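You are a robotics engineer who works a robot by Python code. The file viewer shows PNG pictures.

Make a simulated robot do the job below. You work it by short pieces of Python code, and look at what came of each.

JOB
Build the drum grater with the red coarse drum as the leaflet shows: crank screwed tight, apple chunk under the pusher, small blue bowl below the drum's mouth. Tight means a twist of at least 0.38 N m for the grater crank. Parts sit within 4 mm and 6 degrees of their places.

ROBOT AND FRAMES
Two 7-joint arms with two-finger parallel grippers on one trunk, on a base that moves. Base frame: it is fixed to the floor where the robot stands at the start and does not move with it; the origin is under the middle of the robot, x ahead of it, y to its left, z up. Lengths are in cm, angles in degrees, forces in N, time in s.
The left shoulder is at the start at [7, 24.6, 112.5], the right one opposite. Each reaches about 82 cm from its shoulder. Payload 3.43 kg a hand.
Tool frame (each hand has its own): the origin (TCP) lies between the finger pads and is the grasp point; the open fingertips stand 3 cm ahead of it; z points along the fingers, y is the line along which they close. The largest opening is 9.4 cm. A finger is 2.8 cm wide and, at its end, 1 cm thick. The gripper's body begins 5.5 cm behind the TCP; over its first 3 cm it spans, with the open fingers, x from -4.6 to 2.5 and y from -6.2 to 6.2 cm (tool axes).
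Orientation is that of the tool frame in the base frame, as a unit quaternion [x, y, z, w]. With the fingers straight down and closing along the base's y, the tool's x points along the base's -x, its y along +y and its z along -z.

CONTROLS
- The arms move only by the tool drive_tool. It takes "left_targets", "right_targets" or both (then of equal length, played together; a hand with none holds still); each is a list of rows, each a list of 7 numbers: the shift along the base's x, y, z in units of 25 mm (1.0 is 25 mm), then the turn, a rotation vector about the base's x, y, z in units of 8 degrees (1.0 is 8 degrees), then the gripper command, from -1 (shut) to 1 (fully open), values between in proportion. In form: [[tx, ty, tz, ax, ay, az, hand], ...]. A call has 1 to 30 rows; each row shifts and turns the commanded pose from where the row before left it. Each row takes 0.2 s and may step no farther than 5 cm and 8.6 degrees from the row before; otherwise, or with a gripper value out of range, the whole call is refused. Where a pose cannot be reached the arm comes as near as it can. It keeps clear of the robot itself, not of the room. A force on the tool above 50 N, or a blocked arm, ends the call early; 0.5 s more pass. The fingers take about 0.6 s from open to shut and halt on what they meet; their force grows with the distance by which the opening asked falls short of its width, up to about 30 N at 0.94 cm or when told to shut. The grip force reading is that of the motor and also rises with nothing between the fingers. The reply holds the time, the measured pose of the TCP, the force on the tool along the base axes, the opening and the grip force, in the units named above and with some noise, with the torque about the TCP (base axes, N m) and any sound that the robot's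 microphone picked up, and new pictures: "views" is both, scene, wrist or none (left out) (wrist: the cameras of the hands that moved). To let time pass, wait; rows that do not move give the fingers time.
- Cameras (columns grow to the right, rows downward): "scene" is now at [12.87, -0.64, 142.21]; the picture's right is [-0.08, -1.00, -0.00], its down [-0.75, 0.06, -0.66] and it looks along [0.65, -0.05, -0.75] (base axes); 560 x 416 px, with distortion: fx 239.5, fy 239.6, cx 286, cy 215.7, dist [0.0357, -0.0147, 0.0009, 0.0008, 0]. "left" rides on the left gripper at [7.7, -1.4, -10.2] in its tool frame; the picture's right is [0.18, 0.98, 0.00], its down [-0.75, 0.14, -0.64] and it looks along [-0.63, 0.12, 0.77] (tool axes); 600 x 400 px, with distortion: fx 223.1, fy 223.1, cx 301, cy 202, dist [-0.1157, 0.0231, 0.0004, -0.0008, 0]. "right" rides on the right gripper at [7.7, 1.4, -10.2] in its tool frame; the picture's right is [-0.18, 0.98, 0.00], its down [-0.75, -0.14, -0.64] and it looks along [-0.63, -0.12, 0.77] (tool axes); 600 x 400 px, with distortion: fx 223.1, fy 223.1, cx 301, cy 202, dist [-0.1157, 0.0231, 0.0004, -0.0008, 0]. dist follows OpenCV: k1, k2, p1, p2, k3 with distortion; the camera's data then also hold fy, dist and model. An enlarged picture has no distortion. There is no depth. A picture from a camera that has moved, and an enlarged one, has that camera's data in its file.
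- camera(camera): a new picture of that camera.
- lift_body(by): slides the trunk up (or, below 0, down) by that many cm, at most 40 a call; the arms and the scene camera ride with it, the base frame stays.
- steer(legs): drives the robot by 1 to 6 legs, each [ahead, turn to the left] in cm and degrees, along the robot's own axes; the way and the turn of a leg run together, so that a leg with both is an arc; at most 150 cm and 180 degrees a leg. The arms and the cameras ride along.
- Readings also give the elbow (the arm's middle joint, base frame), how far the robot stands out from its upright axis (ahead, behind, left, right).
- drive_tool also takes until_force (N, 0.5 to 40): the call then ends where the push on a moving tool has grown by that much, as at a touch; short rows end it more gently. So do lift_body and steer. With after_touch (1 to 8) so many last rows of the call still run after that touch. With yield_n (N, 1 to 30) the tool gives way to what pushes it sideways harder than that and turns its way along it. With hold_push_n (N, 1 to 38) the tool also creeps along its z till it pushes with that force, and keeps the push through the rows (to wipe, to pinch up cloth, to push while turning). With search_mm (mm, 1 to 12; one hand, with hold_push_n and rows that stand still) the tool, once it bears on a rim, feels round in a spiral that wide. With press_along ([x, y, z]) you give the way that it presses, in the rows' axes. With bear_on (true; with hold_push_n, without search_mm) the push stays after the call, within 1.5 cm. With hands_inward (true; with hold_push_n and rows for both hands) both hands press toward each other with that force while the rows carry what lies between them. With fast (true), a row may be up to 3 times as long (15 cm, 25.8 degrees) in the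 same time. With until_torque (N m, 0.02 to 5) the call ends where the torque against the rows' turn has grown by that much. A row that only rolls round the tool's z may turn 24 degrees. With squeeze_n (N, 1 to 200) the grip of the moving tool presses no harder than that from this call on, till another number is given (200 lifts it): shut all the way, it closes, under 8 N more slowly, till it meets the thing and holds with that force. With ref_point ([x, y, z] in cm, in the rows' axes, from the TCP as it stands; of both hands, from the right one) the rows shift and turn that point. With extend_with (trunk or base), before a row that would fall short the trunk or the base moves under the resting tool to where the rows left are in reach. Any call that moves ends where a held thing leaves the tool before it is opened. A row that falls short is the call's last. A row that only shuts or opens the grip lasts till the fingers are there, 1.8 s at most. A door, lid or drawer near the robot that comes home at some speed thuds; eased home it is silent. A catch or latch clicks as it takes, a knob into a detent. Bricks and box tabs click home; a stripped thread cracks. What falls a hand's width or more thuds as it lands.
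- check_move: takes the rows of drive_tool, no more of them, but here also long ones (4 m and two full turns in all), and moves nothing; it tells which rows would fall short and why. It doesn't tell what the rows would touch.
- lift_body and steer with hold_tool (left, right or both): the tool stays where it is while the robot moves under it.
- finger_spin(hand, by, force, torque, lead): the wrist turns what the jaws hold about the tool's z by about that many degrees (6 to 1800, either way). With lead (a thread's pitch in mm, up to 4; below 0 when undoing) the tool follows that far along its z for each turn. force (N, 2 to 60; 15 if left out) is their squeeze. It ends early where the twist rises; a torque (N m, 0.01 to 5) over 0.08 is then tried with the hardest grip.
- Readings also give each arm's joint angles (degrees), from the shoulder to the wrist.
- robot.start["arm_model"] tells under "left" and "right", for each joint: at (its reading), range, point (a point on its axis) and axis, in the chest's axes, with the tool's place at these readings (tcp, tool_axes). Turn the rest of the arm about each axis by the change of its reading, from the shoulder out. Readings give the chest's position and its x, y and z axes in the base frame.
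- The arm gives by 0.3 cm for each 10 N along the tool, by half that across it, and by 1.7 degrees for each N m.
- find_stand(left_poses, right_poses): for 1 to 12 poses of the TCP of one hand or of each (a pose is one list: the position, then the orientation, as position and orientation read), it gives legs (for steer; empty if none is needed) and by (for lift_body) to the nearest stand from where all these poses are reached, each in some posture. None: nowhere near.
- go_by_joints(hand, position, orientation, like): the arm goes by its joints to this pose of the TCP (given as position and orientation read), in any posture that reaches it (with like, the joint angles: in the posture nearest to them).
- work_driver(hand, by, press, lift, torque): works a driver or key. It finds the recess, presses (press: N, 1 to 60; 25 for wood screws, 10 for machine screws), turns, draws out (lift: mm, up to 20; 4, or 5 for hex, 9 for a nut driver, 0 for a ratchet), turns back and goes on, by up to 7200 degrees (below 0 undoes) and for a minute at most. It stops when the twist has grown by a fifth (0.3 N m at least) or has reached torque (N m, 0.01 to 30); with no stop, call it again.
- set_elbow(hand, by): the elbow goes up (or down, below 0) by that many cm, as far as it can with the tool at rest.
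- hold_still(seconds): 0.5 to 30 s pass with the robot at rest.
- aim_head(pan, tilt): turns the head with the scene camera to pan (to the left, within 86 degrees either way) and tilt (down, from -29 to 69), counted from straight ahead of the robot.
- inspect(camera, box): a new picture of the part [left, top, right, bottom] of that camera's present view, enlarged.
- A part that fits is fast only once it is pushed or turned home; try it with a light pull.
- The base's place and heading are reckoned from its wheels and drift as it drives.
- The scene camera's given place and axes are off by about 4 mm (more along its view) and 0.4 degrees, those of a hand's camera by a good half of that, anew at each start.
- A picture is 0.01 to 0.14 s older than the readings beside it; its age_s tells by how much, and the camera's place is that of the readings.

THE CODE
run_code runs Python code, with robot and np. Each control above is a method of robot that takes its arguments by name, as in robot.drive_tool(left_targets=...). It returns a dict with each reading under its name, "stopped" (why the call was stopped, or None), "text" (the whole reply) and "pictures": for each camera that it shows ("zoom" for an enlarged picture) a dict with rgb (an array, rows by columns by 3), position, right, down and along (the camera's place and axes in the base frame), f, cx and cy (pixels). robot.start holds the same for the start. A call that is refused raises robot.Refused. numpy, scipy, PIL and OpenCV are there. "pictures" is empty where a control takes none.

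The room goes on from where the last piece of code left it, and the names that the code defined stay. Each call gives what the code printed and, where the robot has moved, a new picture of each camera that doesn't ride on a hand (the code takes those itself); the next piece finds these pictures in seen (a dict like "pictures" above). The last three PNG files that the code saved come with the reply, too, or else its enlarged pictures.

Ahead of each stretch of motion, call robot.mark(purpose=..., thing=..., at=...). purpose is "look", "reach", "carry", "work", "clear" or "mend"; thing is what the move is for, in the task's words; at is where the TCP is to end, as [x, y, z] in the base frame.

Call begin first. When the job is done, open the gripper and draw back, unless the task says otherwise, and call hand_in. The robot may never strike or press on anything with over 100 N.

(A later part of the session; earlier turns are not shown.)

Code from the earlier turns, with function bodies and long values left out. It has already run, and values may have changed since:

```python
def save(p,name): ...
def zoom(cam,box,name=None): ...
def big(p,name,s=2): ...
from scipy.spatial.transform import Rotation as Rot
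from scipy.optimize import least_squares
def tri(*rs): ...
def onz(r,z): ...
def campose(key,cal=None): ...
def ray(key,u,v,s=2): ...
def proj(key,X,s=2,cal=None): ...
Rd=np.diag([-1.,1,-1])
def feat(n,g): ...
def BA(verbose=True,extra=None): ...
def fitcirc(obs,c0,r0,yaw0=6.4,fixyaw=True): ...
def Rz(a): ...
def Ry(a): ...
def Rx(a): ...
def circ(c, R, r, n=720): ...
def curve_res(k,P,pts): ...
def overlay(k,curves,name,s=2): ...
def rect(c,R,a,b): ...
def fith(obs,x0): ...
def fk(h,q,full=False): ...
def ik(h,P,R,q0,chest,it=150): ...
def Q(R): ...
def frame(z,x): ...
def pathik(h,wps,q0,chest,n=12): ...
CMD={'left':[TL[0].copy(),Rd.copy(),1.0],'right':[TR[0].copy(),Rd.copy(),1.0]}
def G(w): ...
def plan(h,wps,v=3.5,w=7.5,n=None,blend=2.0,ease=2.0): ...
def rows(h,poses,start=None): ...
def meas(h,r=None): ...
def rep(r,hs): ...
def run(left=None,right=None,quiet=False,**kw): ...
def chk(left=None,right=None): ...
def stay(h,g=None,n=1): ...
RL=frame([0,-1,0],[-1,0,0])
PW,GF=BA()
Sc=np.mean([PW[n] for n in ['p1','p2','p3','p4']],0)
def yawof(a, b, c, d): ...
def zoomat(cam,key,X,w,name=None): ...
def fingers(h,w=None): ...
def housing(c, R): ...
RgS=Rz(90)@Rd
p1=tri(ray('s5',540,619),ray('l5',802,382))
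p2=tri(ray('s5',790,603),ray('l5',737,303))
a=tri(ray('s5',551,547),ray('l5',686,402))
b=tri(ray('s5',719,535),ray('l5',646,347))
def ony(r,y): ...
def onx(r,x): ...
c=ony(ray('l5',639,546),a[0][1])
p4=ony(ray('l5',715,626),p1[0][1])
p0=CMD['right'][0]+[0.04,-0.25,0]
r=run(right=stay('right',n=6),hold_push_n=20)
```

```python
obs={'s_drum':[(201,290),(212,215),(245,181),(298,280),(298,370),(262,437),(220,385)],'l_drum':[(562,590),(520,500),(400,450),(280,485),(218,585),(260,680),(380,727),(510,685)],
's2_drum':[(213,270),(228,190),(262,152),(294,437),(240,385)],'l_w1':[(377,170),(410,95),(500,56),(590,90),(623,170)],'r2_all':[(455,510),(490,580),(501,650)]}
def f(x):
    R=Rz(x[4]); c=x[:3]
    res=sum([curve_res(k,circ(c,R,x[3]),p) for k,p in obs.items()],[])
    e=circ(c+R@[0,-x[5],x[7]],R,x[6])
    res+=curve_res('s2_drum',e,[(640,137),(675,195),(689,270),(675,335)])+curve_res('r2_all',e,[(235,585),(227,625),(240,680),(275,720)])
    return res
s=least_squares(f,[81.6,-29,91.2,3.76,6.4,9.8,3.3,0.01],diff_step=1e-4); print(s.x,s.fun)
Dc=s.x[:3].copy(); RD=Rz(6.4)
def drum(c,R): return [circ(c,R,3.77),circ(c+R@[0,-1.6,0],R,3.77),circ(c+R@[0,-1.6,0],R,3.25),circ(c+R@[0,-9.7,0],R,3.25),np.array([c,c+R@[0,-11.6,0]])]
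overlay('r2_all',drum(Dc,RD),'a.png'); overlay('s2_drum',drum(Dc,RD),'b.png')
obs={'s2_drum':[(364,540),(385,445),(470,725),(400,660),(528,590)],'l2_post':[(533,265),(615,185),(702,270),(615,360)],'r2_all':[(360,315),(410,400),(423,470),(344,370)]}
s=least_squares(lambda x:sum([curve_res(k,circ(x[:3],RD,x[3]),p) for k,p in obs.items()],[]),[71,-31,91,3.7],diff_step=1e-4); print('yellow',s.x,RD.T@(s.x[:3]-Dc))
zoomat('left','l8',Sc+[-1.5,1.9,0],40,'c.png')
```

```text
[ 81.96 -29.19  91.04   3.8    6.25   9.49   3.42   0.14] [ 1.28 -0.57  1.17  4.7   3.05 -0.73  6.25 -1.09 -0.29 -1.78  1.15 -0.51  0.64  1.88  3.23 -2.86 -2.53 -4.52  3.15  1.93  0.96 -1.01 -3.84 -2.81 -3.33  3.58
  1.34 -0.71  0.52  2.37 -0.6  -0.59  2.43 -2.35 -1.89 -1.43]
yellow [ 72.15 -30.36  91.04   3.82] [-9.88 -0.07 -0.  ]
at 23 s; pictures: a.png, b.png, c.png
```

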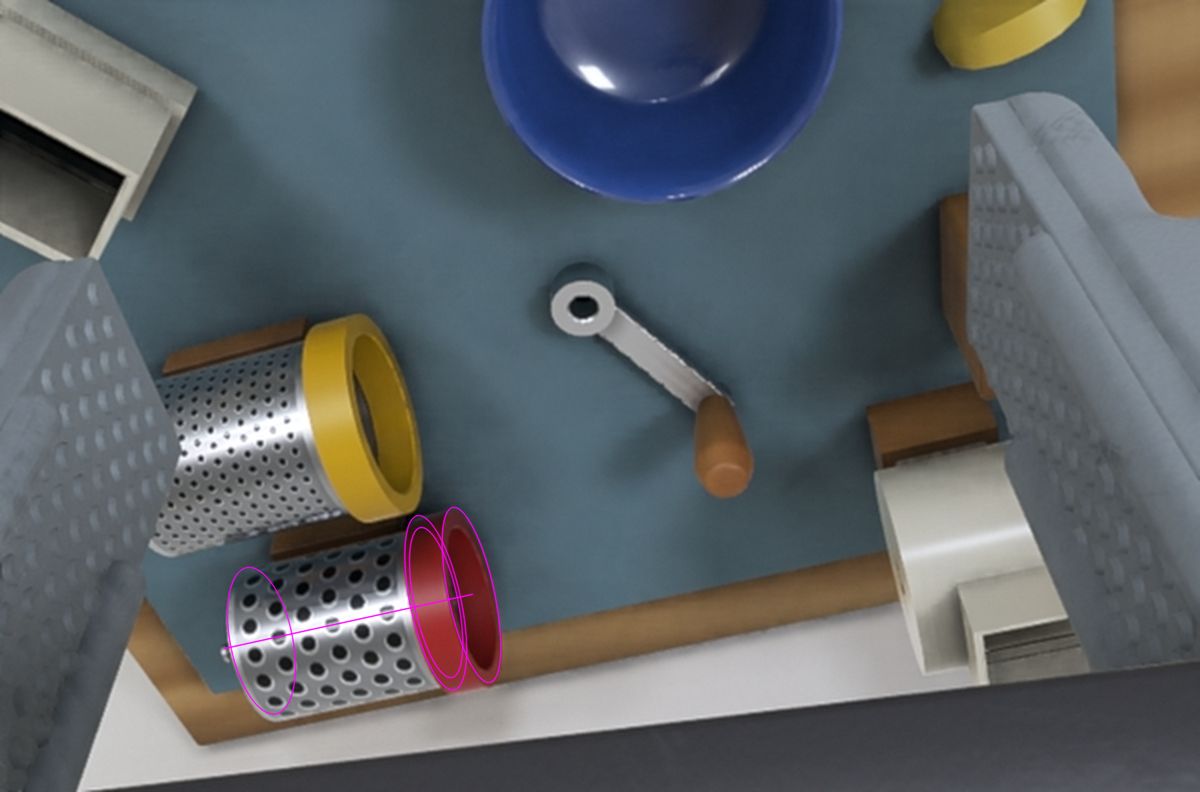

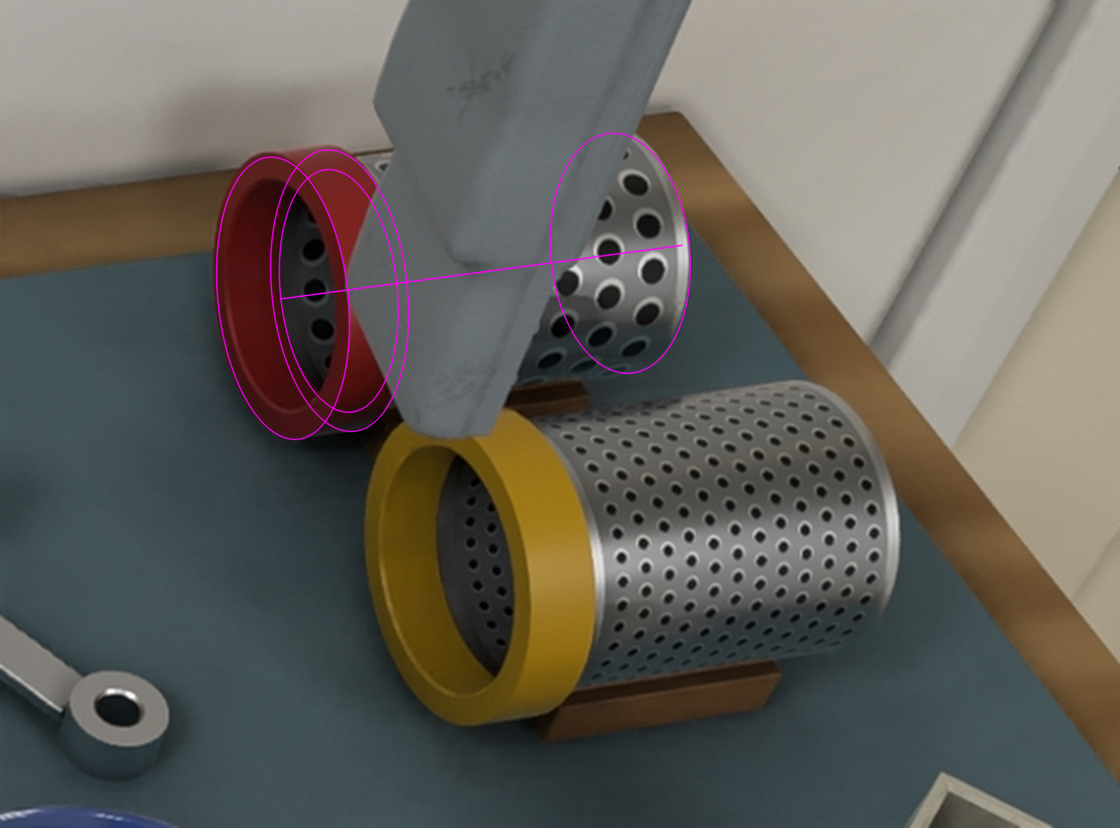

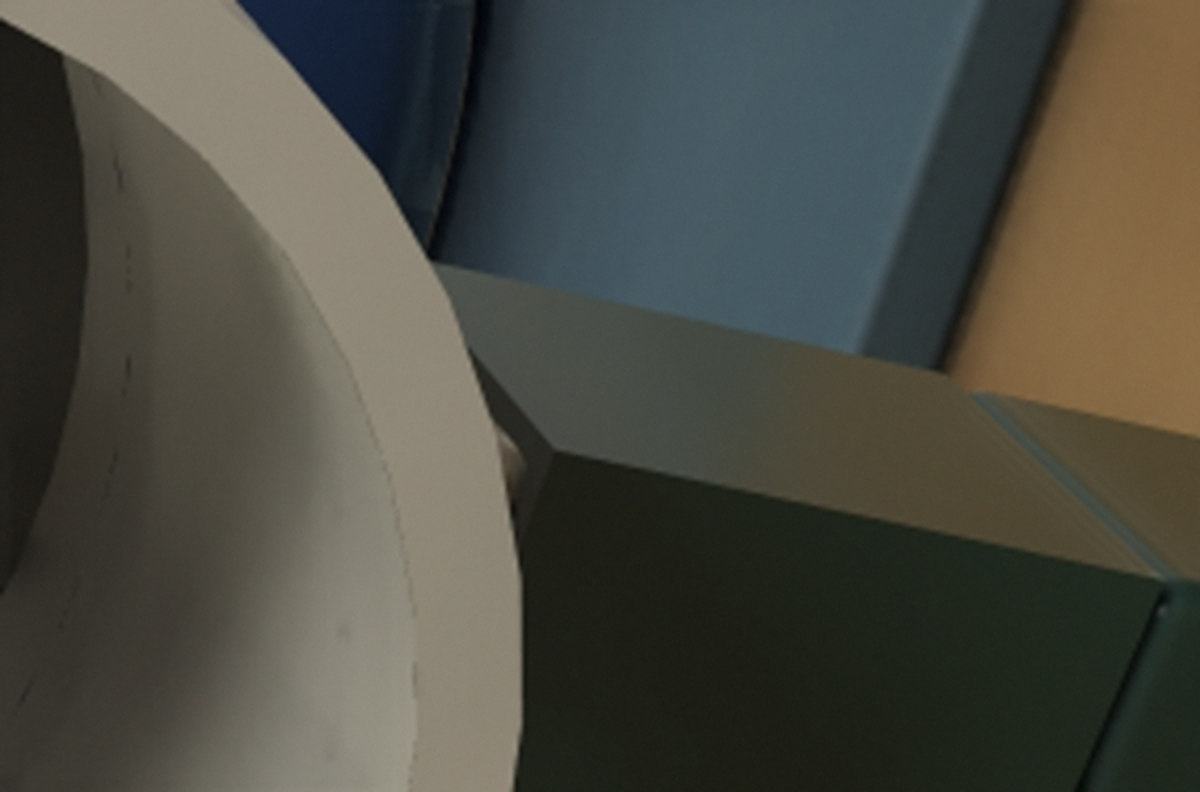

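```python
gD=Dc+RD@[0,-5.0,2.05]; RgD=Rz(96.4)@Rd
robot.mark(purpose='clear',thing='grater housing',at=(CMD['right'][0]+[0,0,4]).tolist())
p,R,_=CMD['right']
r=run(right=[(p+[0,0,0.3],R,G(4.6)),(p+[0,0,0.5],R,G(6.0)),(p+[0,0,0.8],R,G(7.0)),(p+[0,0,2.0],R,G(7.6)),(p+[0,0,3.5],R,G(8.2))])
CMD['right'][0]=meas('right')[0]
robot.mark(purpose='reach',thing='red coarse drum',at=gD.tolist())
pr=plan('right',[(CMD['right'][0]+[3,-5,1.0],),(gD+[-2,3,11],RgD),(gD+[0,0,6.5],RgD,None,2)],v=4.2)
c=chk(right=pr+[(gD,RgD,G(8.2))])
if 'every row is in reach' in c['text']:
    r=run(right=pr)
    zoomat('right','r9',Dc+RD@[0,-5.5,0],300); overlay('r9',drum(Dc,RD)+fingers('right'),'a.png')
    zoomat('scene','s9',Sc+[0,1.5,6],80,'b.png'); zoomat('left','l9',Sc+[0,5,5],130,'c.png')
```

```text
t 24.6 stopped: None | right joints allow a turn about the tool's z of: [120.0, -240.0]
  right [ 55.73  14.04 109.21] d [-0.07  0.07 -0.88] dR [-0.32  0.16 -0.16] F [-0.4, 0.0, 1.5] T [-0.01, 0.0, -0.03] open 8.17 0.0 q [120.8, -6.7, 84.0, 74.0, -22.9, -109.4, 24.3]
19 rows: every row is in reach
t 28.8 stopped: None | right joints allow a turn about the tool's z of: [230.0, -120.0]
  right [ 82.37 -34.14  99.51] d [-0.15  0.02 -0.08] dR [-0.09  0.24  0.25] F [-0.4, 0.3, -0.1] T [0.02, 0.0, 0.03] open 8.17 0.0 q [96.8, 27.4, 86.9, 34.6, -47.4, -117.2, -50.1]
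at 29 s; pictures: scene, a.png, b.png, c.png
```

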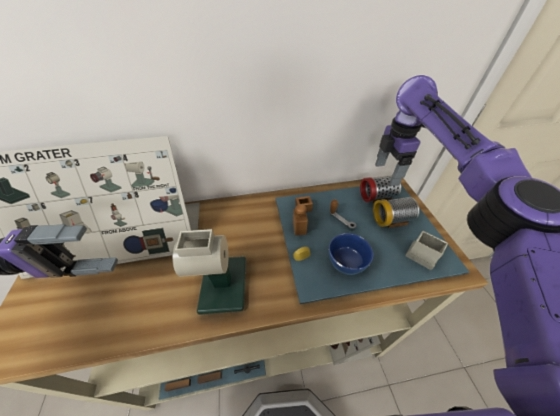

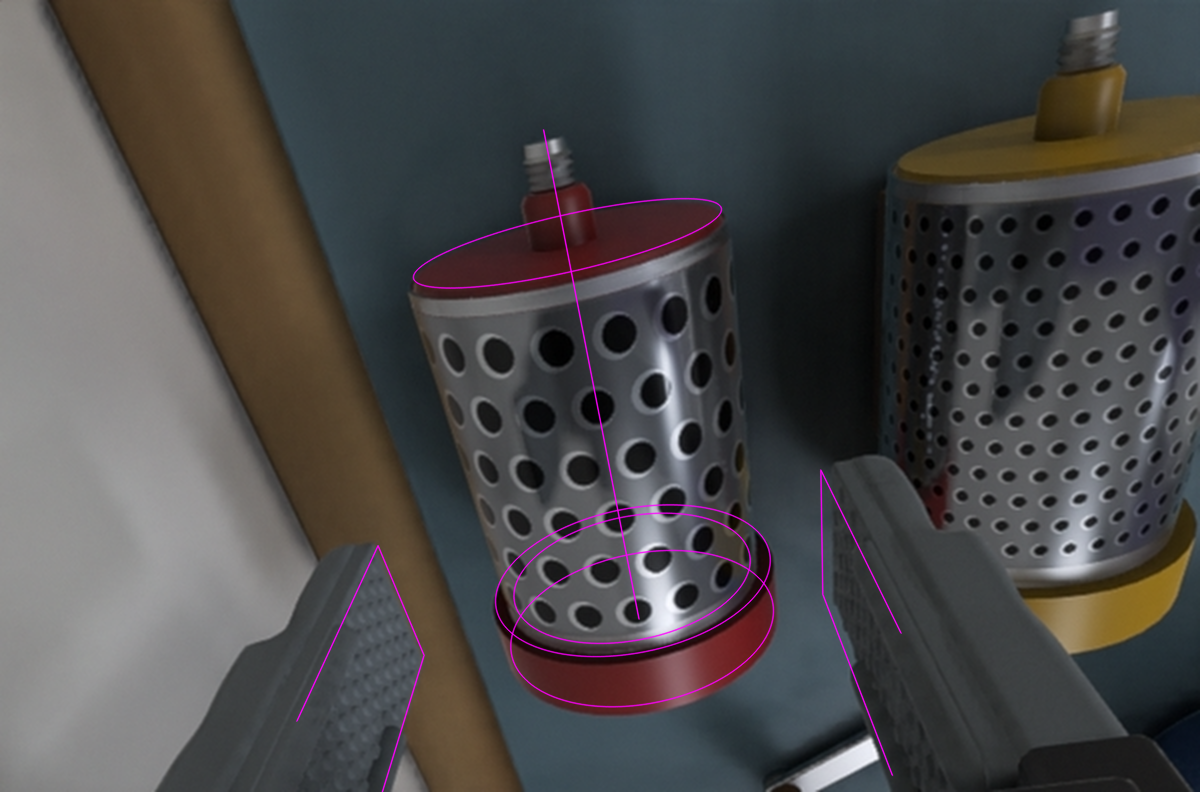

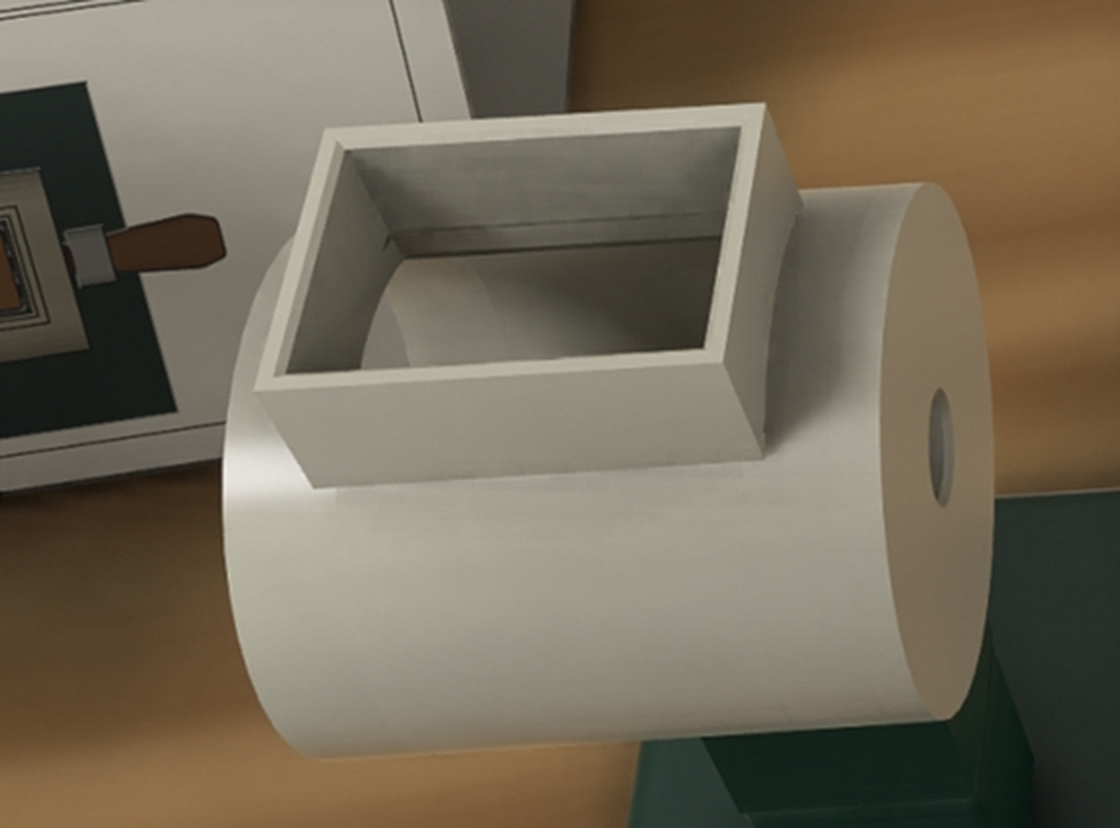

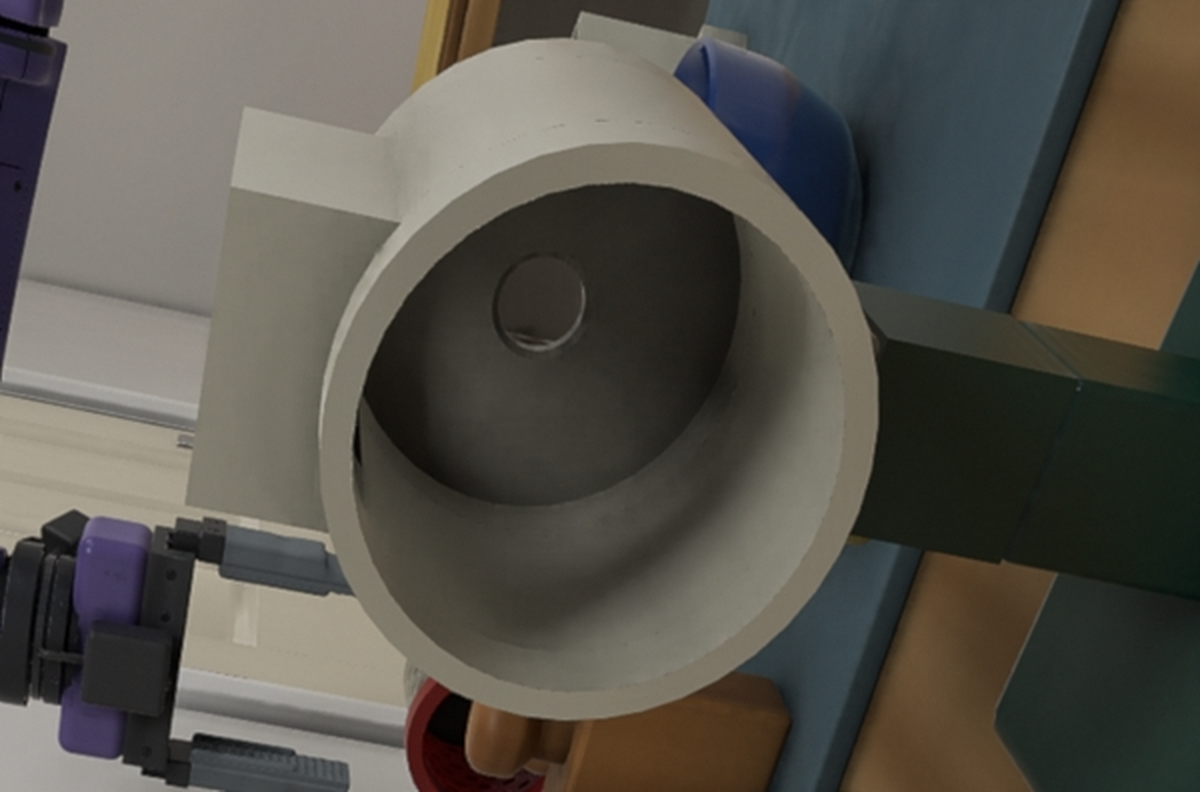

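```python
r=run(right=plan('right',[(gD+[0,0,0.05],None,G(8.0))],v=2.0)+[(gD+[0,0,0.05],RgD,-1.0)])
zoomat('right','r10',Dc+RD@[0,-10.7,0],70); 
overlay('r10',[circ(Dc+RD@[0,-y,0],RD,rr) for y,rr in [(9.7,.7),(10.7,.7),(11.5,.45)]],'a.png')
zoomat('right','r11',Dc+RD@[0,-5.5,0],330); overlay('r11',drum(Dc,RD)+fingers('right'),'b.png')
# housing pose on the stand
def f(x):
    c=x[:3]; R=Rot.from_rotvec(np.radians(x[3:6])).as_matrix(); a,b,dz,y1,y2,ro,ri=x[6:]
    q=rect(c,R,a,b); res=[]
    res+=list((proj('s9',q[:4])-[(254,390),(723,361),(765,102),(324,128)]).ravel())
    res+=list((proj('l9',q[[0,1,3]])-[(231,187),(244,106),(186,504)]).ravel())
    m=circ(c+R@[0,y1,dz],R,ro); e=circ(c+R@[0,y2,dz],R,ro)
    res+=curve_res('l9',m,[(319,440),(420,236),(620,142),(800,220),(879,400),(790,632),(570,720),(385,635)])
    res+=curve_res('l9',circ(c+R@[0,y1,dz],R,ri),[(351,445),(450,250),(620,183),(845,400),(570,690)])
    res+=curve_res('l9',e,[(540,38),(440,70)])
    res+=curve_res('s9',m,[(222,490),(245,315),(255,690)])+curve_res('s9',e,[(927,182),(880,380),(994,490),(945,720),(900,620),(975,280)])
    res+=list(proj('s9',c+R@[0,y2,dz])[0]-(941,447))
    return res
s=least_squares(f,[55.8,15.3,105.6,.01,.01,.01,4.3,6,-5.6,4.17,-4.55,3.9,3.45],diff_step=1e-4); print(s.x,np.abs(s.fun).max())
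HS=s.x.copy(); Hc2=s.x[:3]; RH2=Rot.from_rotvec(np.radians(s.x[3:6])).as_matrix()
mouth=Hc2+RH2@[0,s.x[9],s.x[8]]; back=Hc2+RH2@[0,s.x[10],s.x[8]]; print(mouth,back)
```

```text
t 31.3 stopped: None | right joints allow a turn about the tool's z of: [230.0, -120.0]
  right [ 82.43 -34.28  93.2 ] d [-0.09 -0.12  0.06] dR [-0.09  0.24  0.17] F [0.3, -0.2, 0.9] T [-0.01, 0.0, 0.0] open 6.65 29.5 q [91.7, 28.6, 84.1, 36.8, -50.8, -107.4, -54.3]
[ 55.83  15.34 105.51   0.43  -0.14  -0.18   4.29   6.04  -5.61   4.22  -4.63   3.9    3.45] 5.8533667199500385
[55.86 19.6  99.94] [55.83 10.75 99.87]
at 31 s; pictures: scene, a.png, b.png
```

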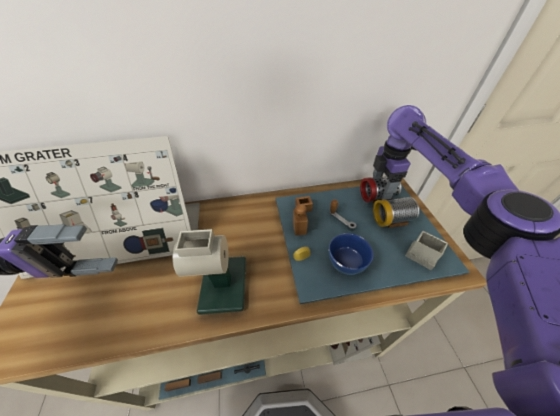

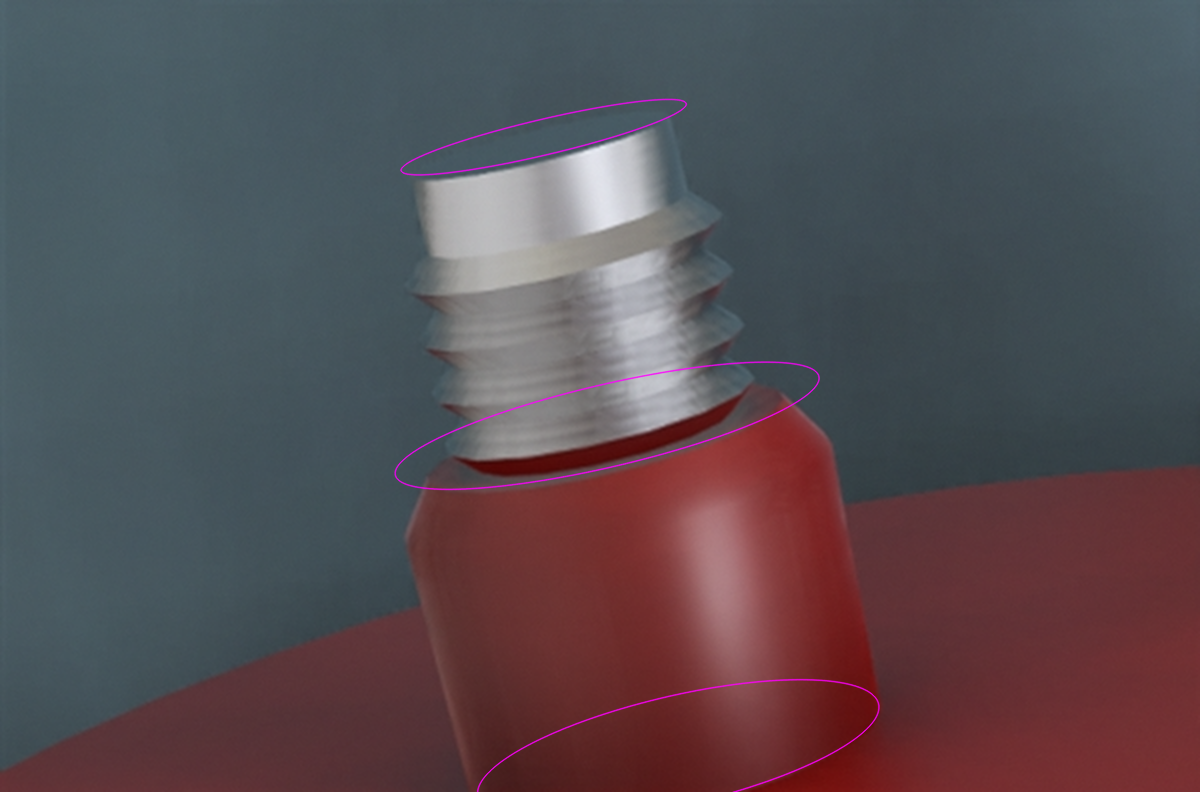

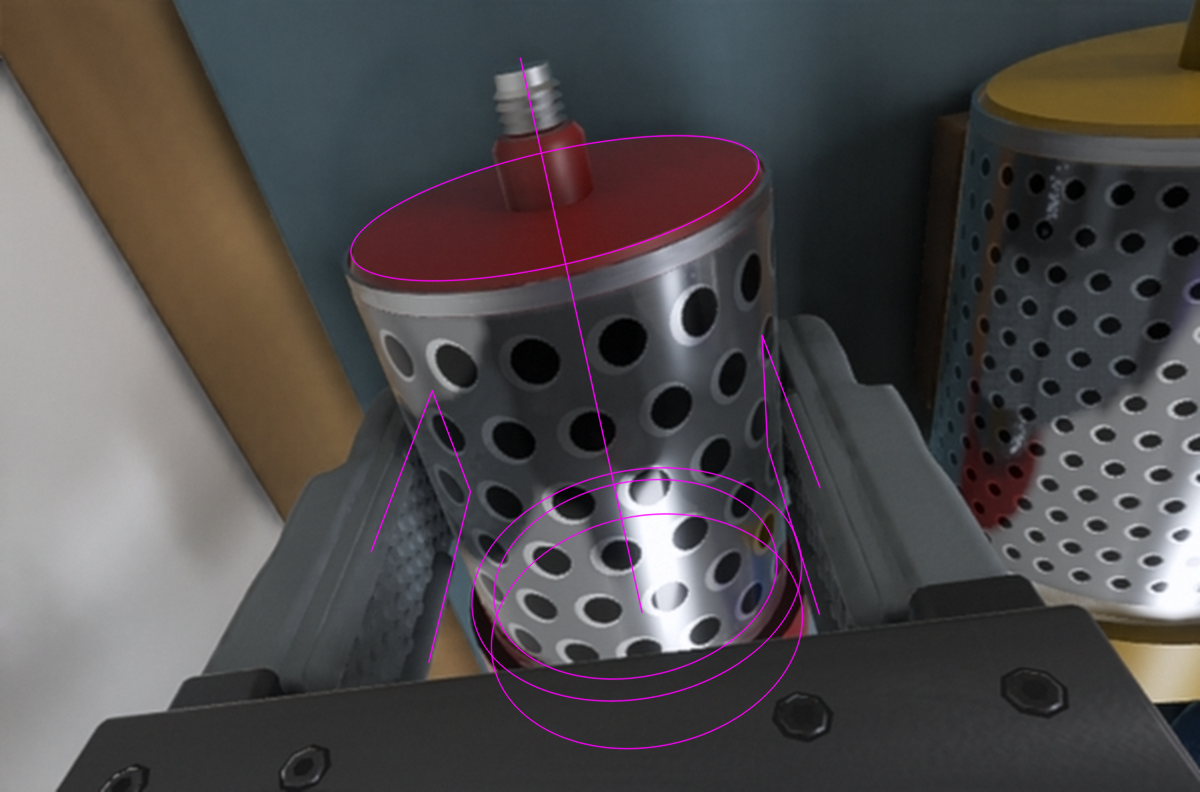

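```python
ringH=np.array([55.8,20.0,113.5]); hoR=ringH+[0,-5.0,2.1]
p=CMD['right'][0]
pr=plan('right',[(p+[-0.3,0,9],None,None,2.2),(np.array([70,-15,113]),Rz(93)@Rd),(hoR,RgS)],v=3.6)
pl=stay('left',n=len(pr)-10)+plan('left',[(ringH+[0,6.5,0],)],n=10)
c=chk(left=pl+[(ringH+[0,1.65,0],RL,1.0)],right=pr)
if 'every row is in reach' in c['text']:
    robot.mark(purpose='carry',thing='red coarse drum (to the left hand)',at=hoR.tolist())
    r=run(left=pl,right=pr)
    for cam,k,w,f in [('scene','s12',130,'a.png'),('right','r12',330,'b.png'),('left','l12',300,'c.png')]:
        zoomat(cam,k,ringH+[0,-2,0],w); overlay(k,drum(ringH,np.eye(3))+fingers('left'),f)
```

```text
24 rows: every row is in reach
t 36.5 stopped: None | left joints allow a turn about the tool's z of: [160.0, -170.0] | right joints allow a turn about the tool's z of: [70.0, -230.0]
  left [ 55.8   26.48 113.36] d [ 0.   -0.02 -0.14] dR [ 0.08  0.08 -0.08] F [0.7, -0.9, 0.7] T [-0.04, 0.01, 0.03] open 9.38 0.0 q [168.3, 36.1, -20.5, 113.2, 85.5, -111.6, -5.8]
  right [ 55.79  14.9  115.68] d [-0.01 -0.1   0.08] dR [0.08 0.41 0.32] F [-0.6, 0.1, -1.9] T [0.0, -0.02, -0.01] open 6.65 30.2 q [127.2, -10.8, 85.0, 62.9, -11.5, -118.5, 24.1]
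at 36 s; pictures: scene, a.png, b.png, c.png
```

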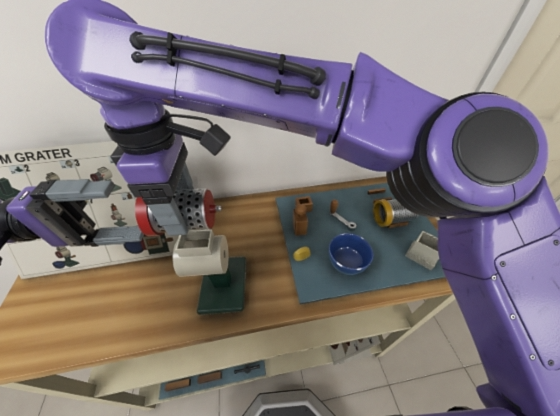

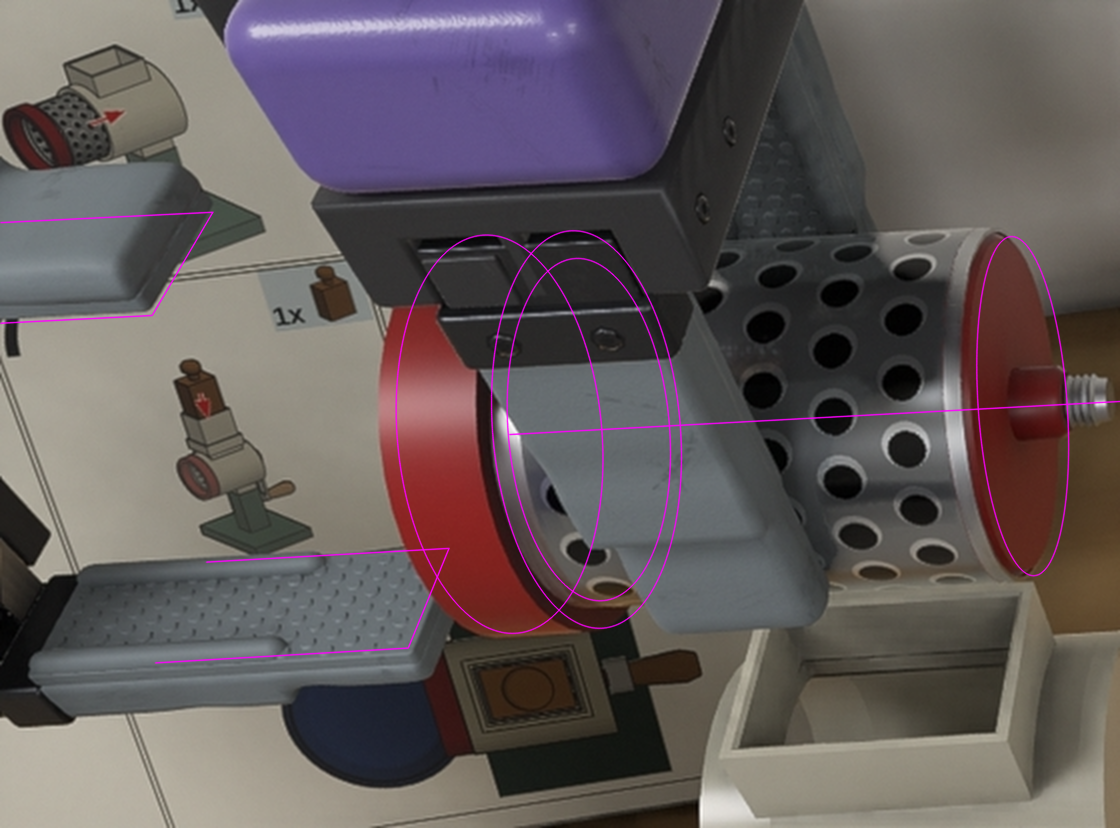

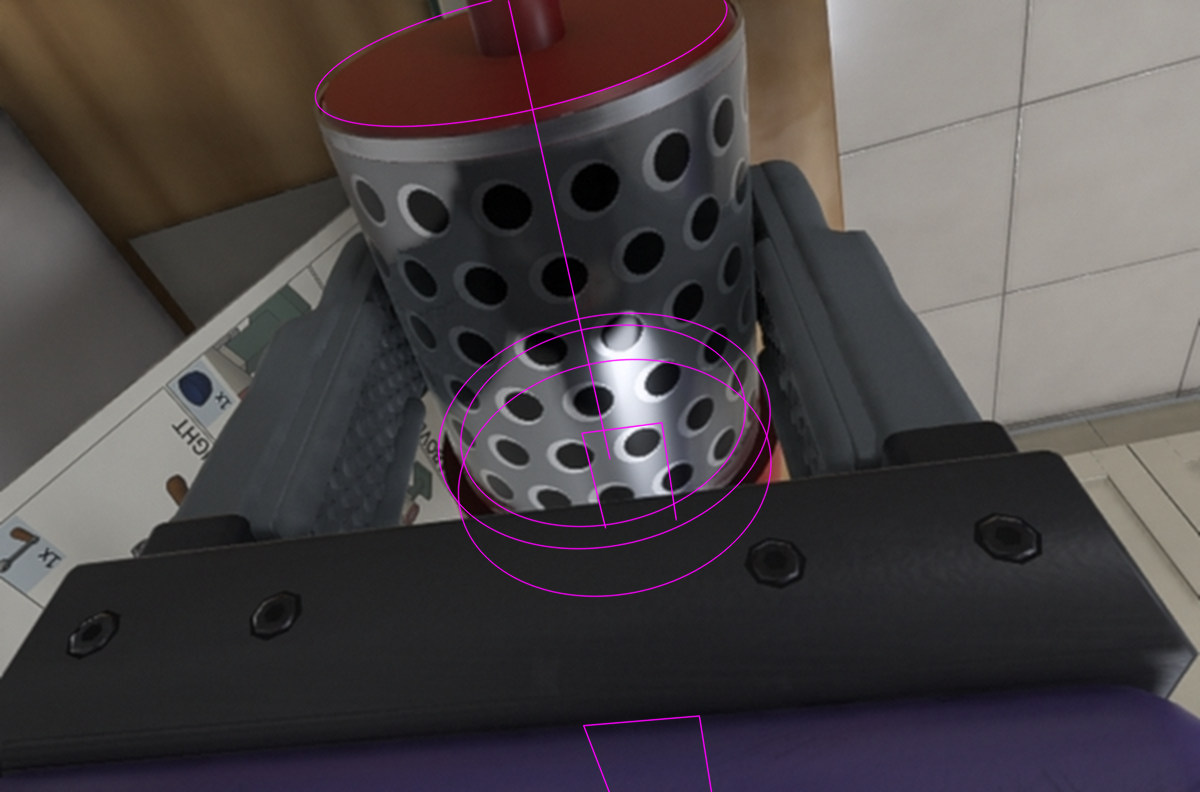

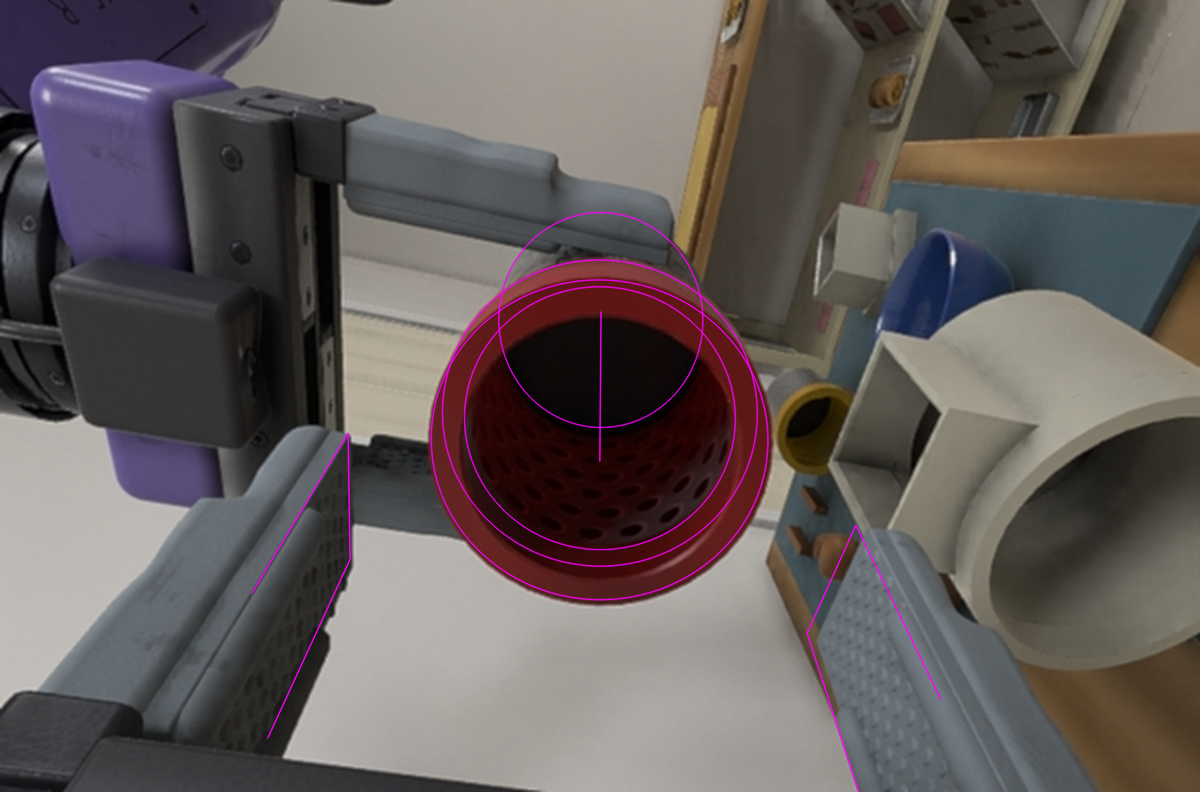

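```python
gL=np.array([55.8,21.9,113.55])
robot.mark(purpose='reach',thing='red coarse drum (ring)',at=gL.tolist())
r=run(left=plan('left',[(gL,None,G(8.8))],v=1.6)+[(gL,RL,-1.0)]); rep(r,['right'])
zoomat('scene','s13',ringH+[0,-3,0],130,'a.png'); zoomat('left','l13',ringH,300,'b.png')
```

```text
t 38.7 stopped: None | left joints allow a turn about the tool's z of: [160.0, -180.0]
  left [ 55.9   21.87 113.55] d [ 0.1  -0.03  0.  ] dR [-0.16  0.08 -0.08] F [0.0, 2.5, 0.6] T [-0.08, -0.04, -0.02] open 7.54 30.2 q [167.2, 32.3, -15.9, 118.3, 87.9, -105.5, -11.3]
t 38.7 stopped: None | left joints allow a turn about the tool's z of: [160.0, -180.0]
  right [ 55.81  14.87 115.65] d [ 0.01 -0.13  0.05] dR [-0.16  0.32  0.32] F [0.2, -2.1, -1.9] T [-0.05, 0.0, -0.02] open 6.65 29.6 q [127.2, -10.8, 84.9, 62.9, -11.5, -118.7, 24.1]
at 39 s; pictures: scene, a.png, b.png
```

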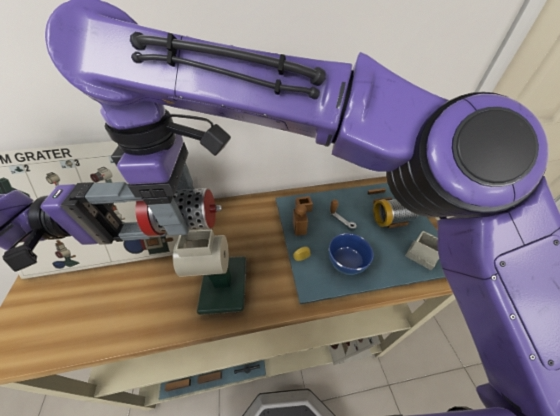

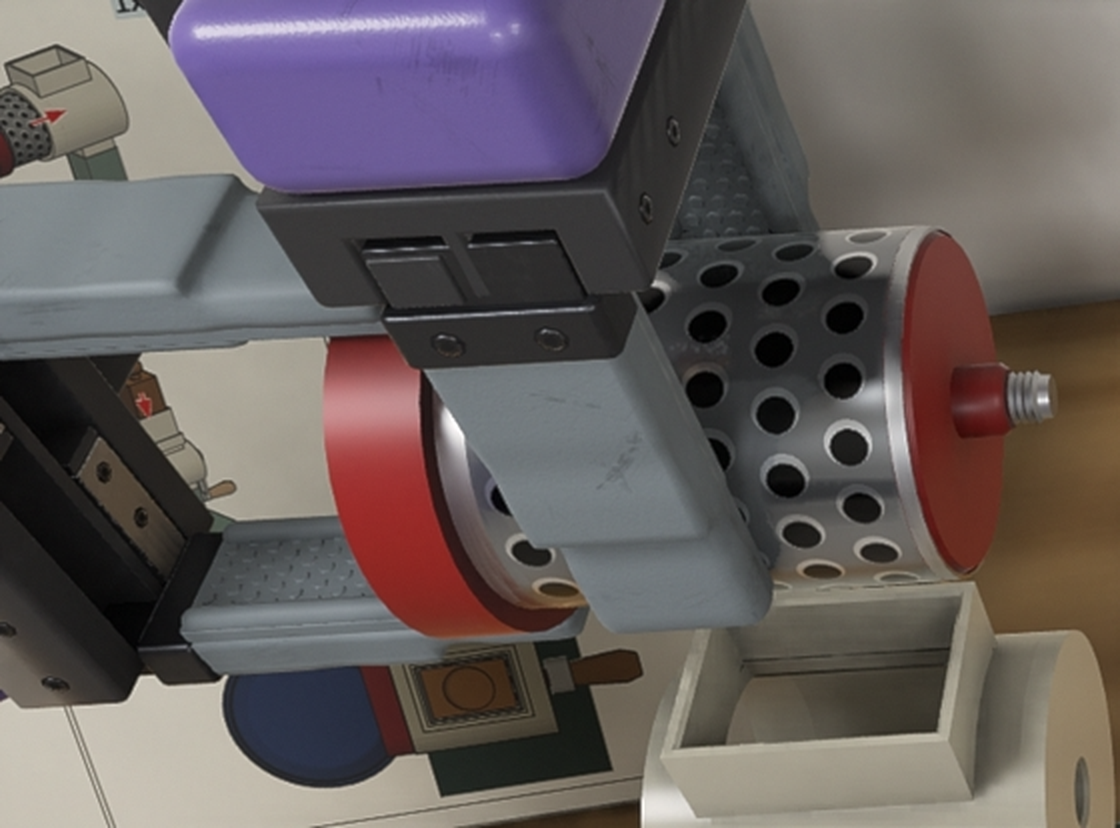

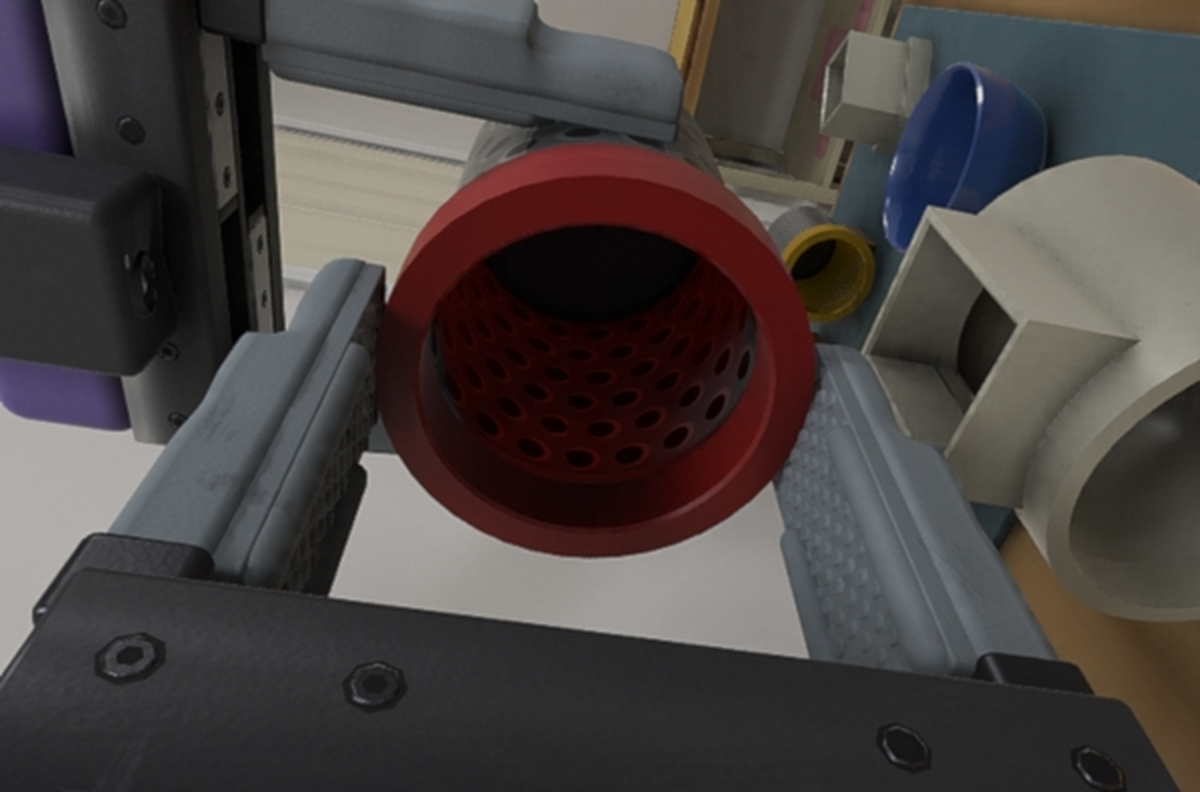

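```python
lt=tri(ray('s_lf',751,67),ray('r_lg',872,699)); print('leaflet top',lt)
hub=PW['hub'].copy(); kn=PW['knob']; yawC=np.degrees(np.arctan2(*(kn-hub)[[1,0]])); print(yawC)
RgC=Rz(yawC)@Rd; gC=np.array([hub[0],hub[1],89.95])
robot.mark(purpose='carry',thing='red coarse drum',at=[55.85,31.7,99.95])
p,R,_=CMD['right']
r=run(right=[(p,R,G(8.8))],quiet=True)
pr=plan('right',[(p+[0,-10,0.3],None,G(8.8)),(gC+[-2,3,12],RgC,G(5.0)),(gC+[0,0,4.5],RgC,G(5.0),2.2)],v=3.5)
pl=plan('left',[([55.8,34.2,112.5],),([55.85,34.4,100.2],),([55.85,31.7,99.97],None,None,1.0)],v=2.4)
c=chk(left=pl,right=pr)
if 'every row is in reach' in c['text']:
    r=run(left=pl,right=pr)
    ring=CMD['left'][0]+[0,-1.7,0]
    for cam,k,w,f in [('scene','s14',130,'a.png'),('left','l14',260,'b.png')]:
        zoomat(cam,k,ring+[0,-7,0],w); overlay(k,drum(ring,np.eye(3))+[circ(mouth,RH2,3.45)],f)
    zoomat('right','r14',hub,240); overlay('r14',[circ(hub,Rx(90),1.23),np.array([hub,[kn[0],kn[1],hub[2]],kn])]+fingers('right'),'c.png')
```

```text
leaflet top (array([ 80.77,  23.5 , 112.63]), array([0., 0.]))
36.59247374455296
18 rows: every row is in reach
t 43.4 stopped: None | left joints allow a turn about the tool's z of: [150.0, -190.0] | right joints allow a turn about the tool's z of: [200.0, -220.0]
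  left [55.9  31.68 99.91] d [ 0.05 -0.02 -0.06] dR [ 0.08  0.08 -0.08] F [-0.5, -0.3, 0.0] T [0.07, -0.01, -0.02] open 7.54 29.7 q [142.5, 42.0, -19.7, 101.2, 85.1, -119.0, -18.7]
  right [ 70.51 -22.44  94.45] d [-0.05  0.06  0.  ] dR [0.25 0.33 0.13] F [-1.0, 0.1, 0.3] T [0.02, -0.02, -0.02] open 5.03 0.0 q [111.4, 42.9, 62.9, 90.0, -45.7, -93.7, 32.9]
at 43 s; pictures: scene, a.png, b.png, c.png
```

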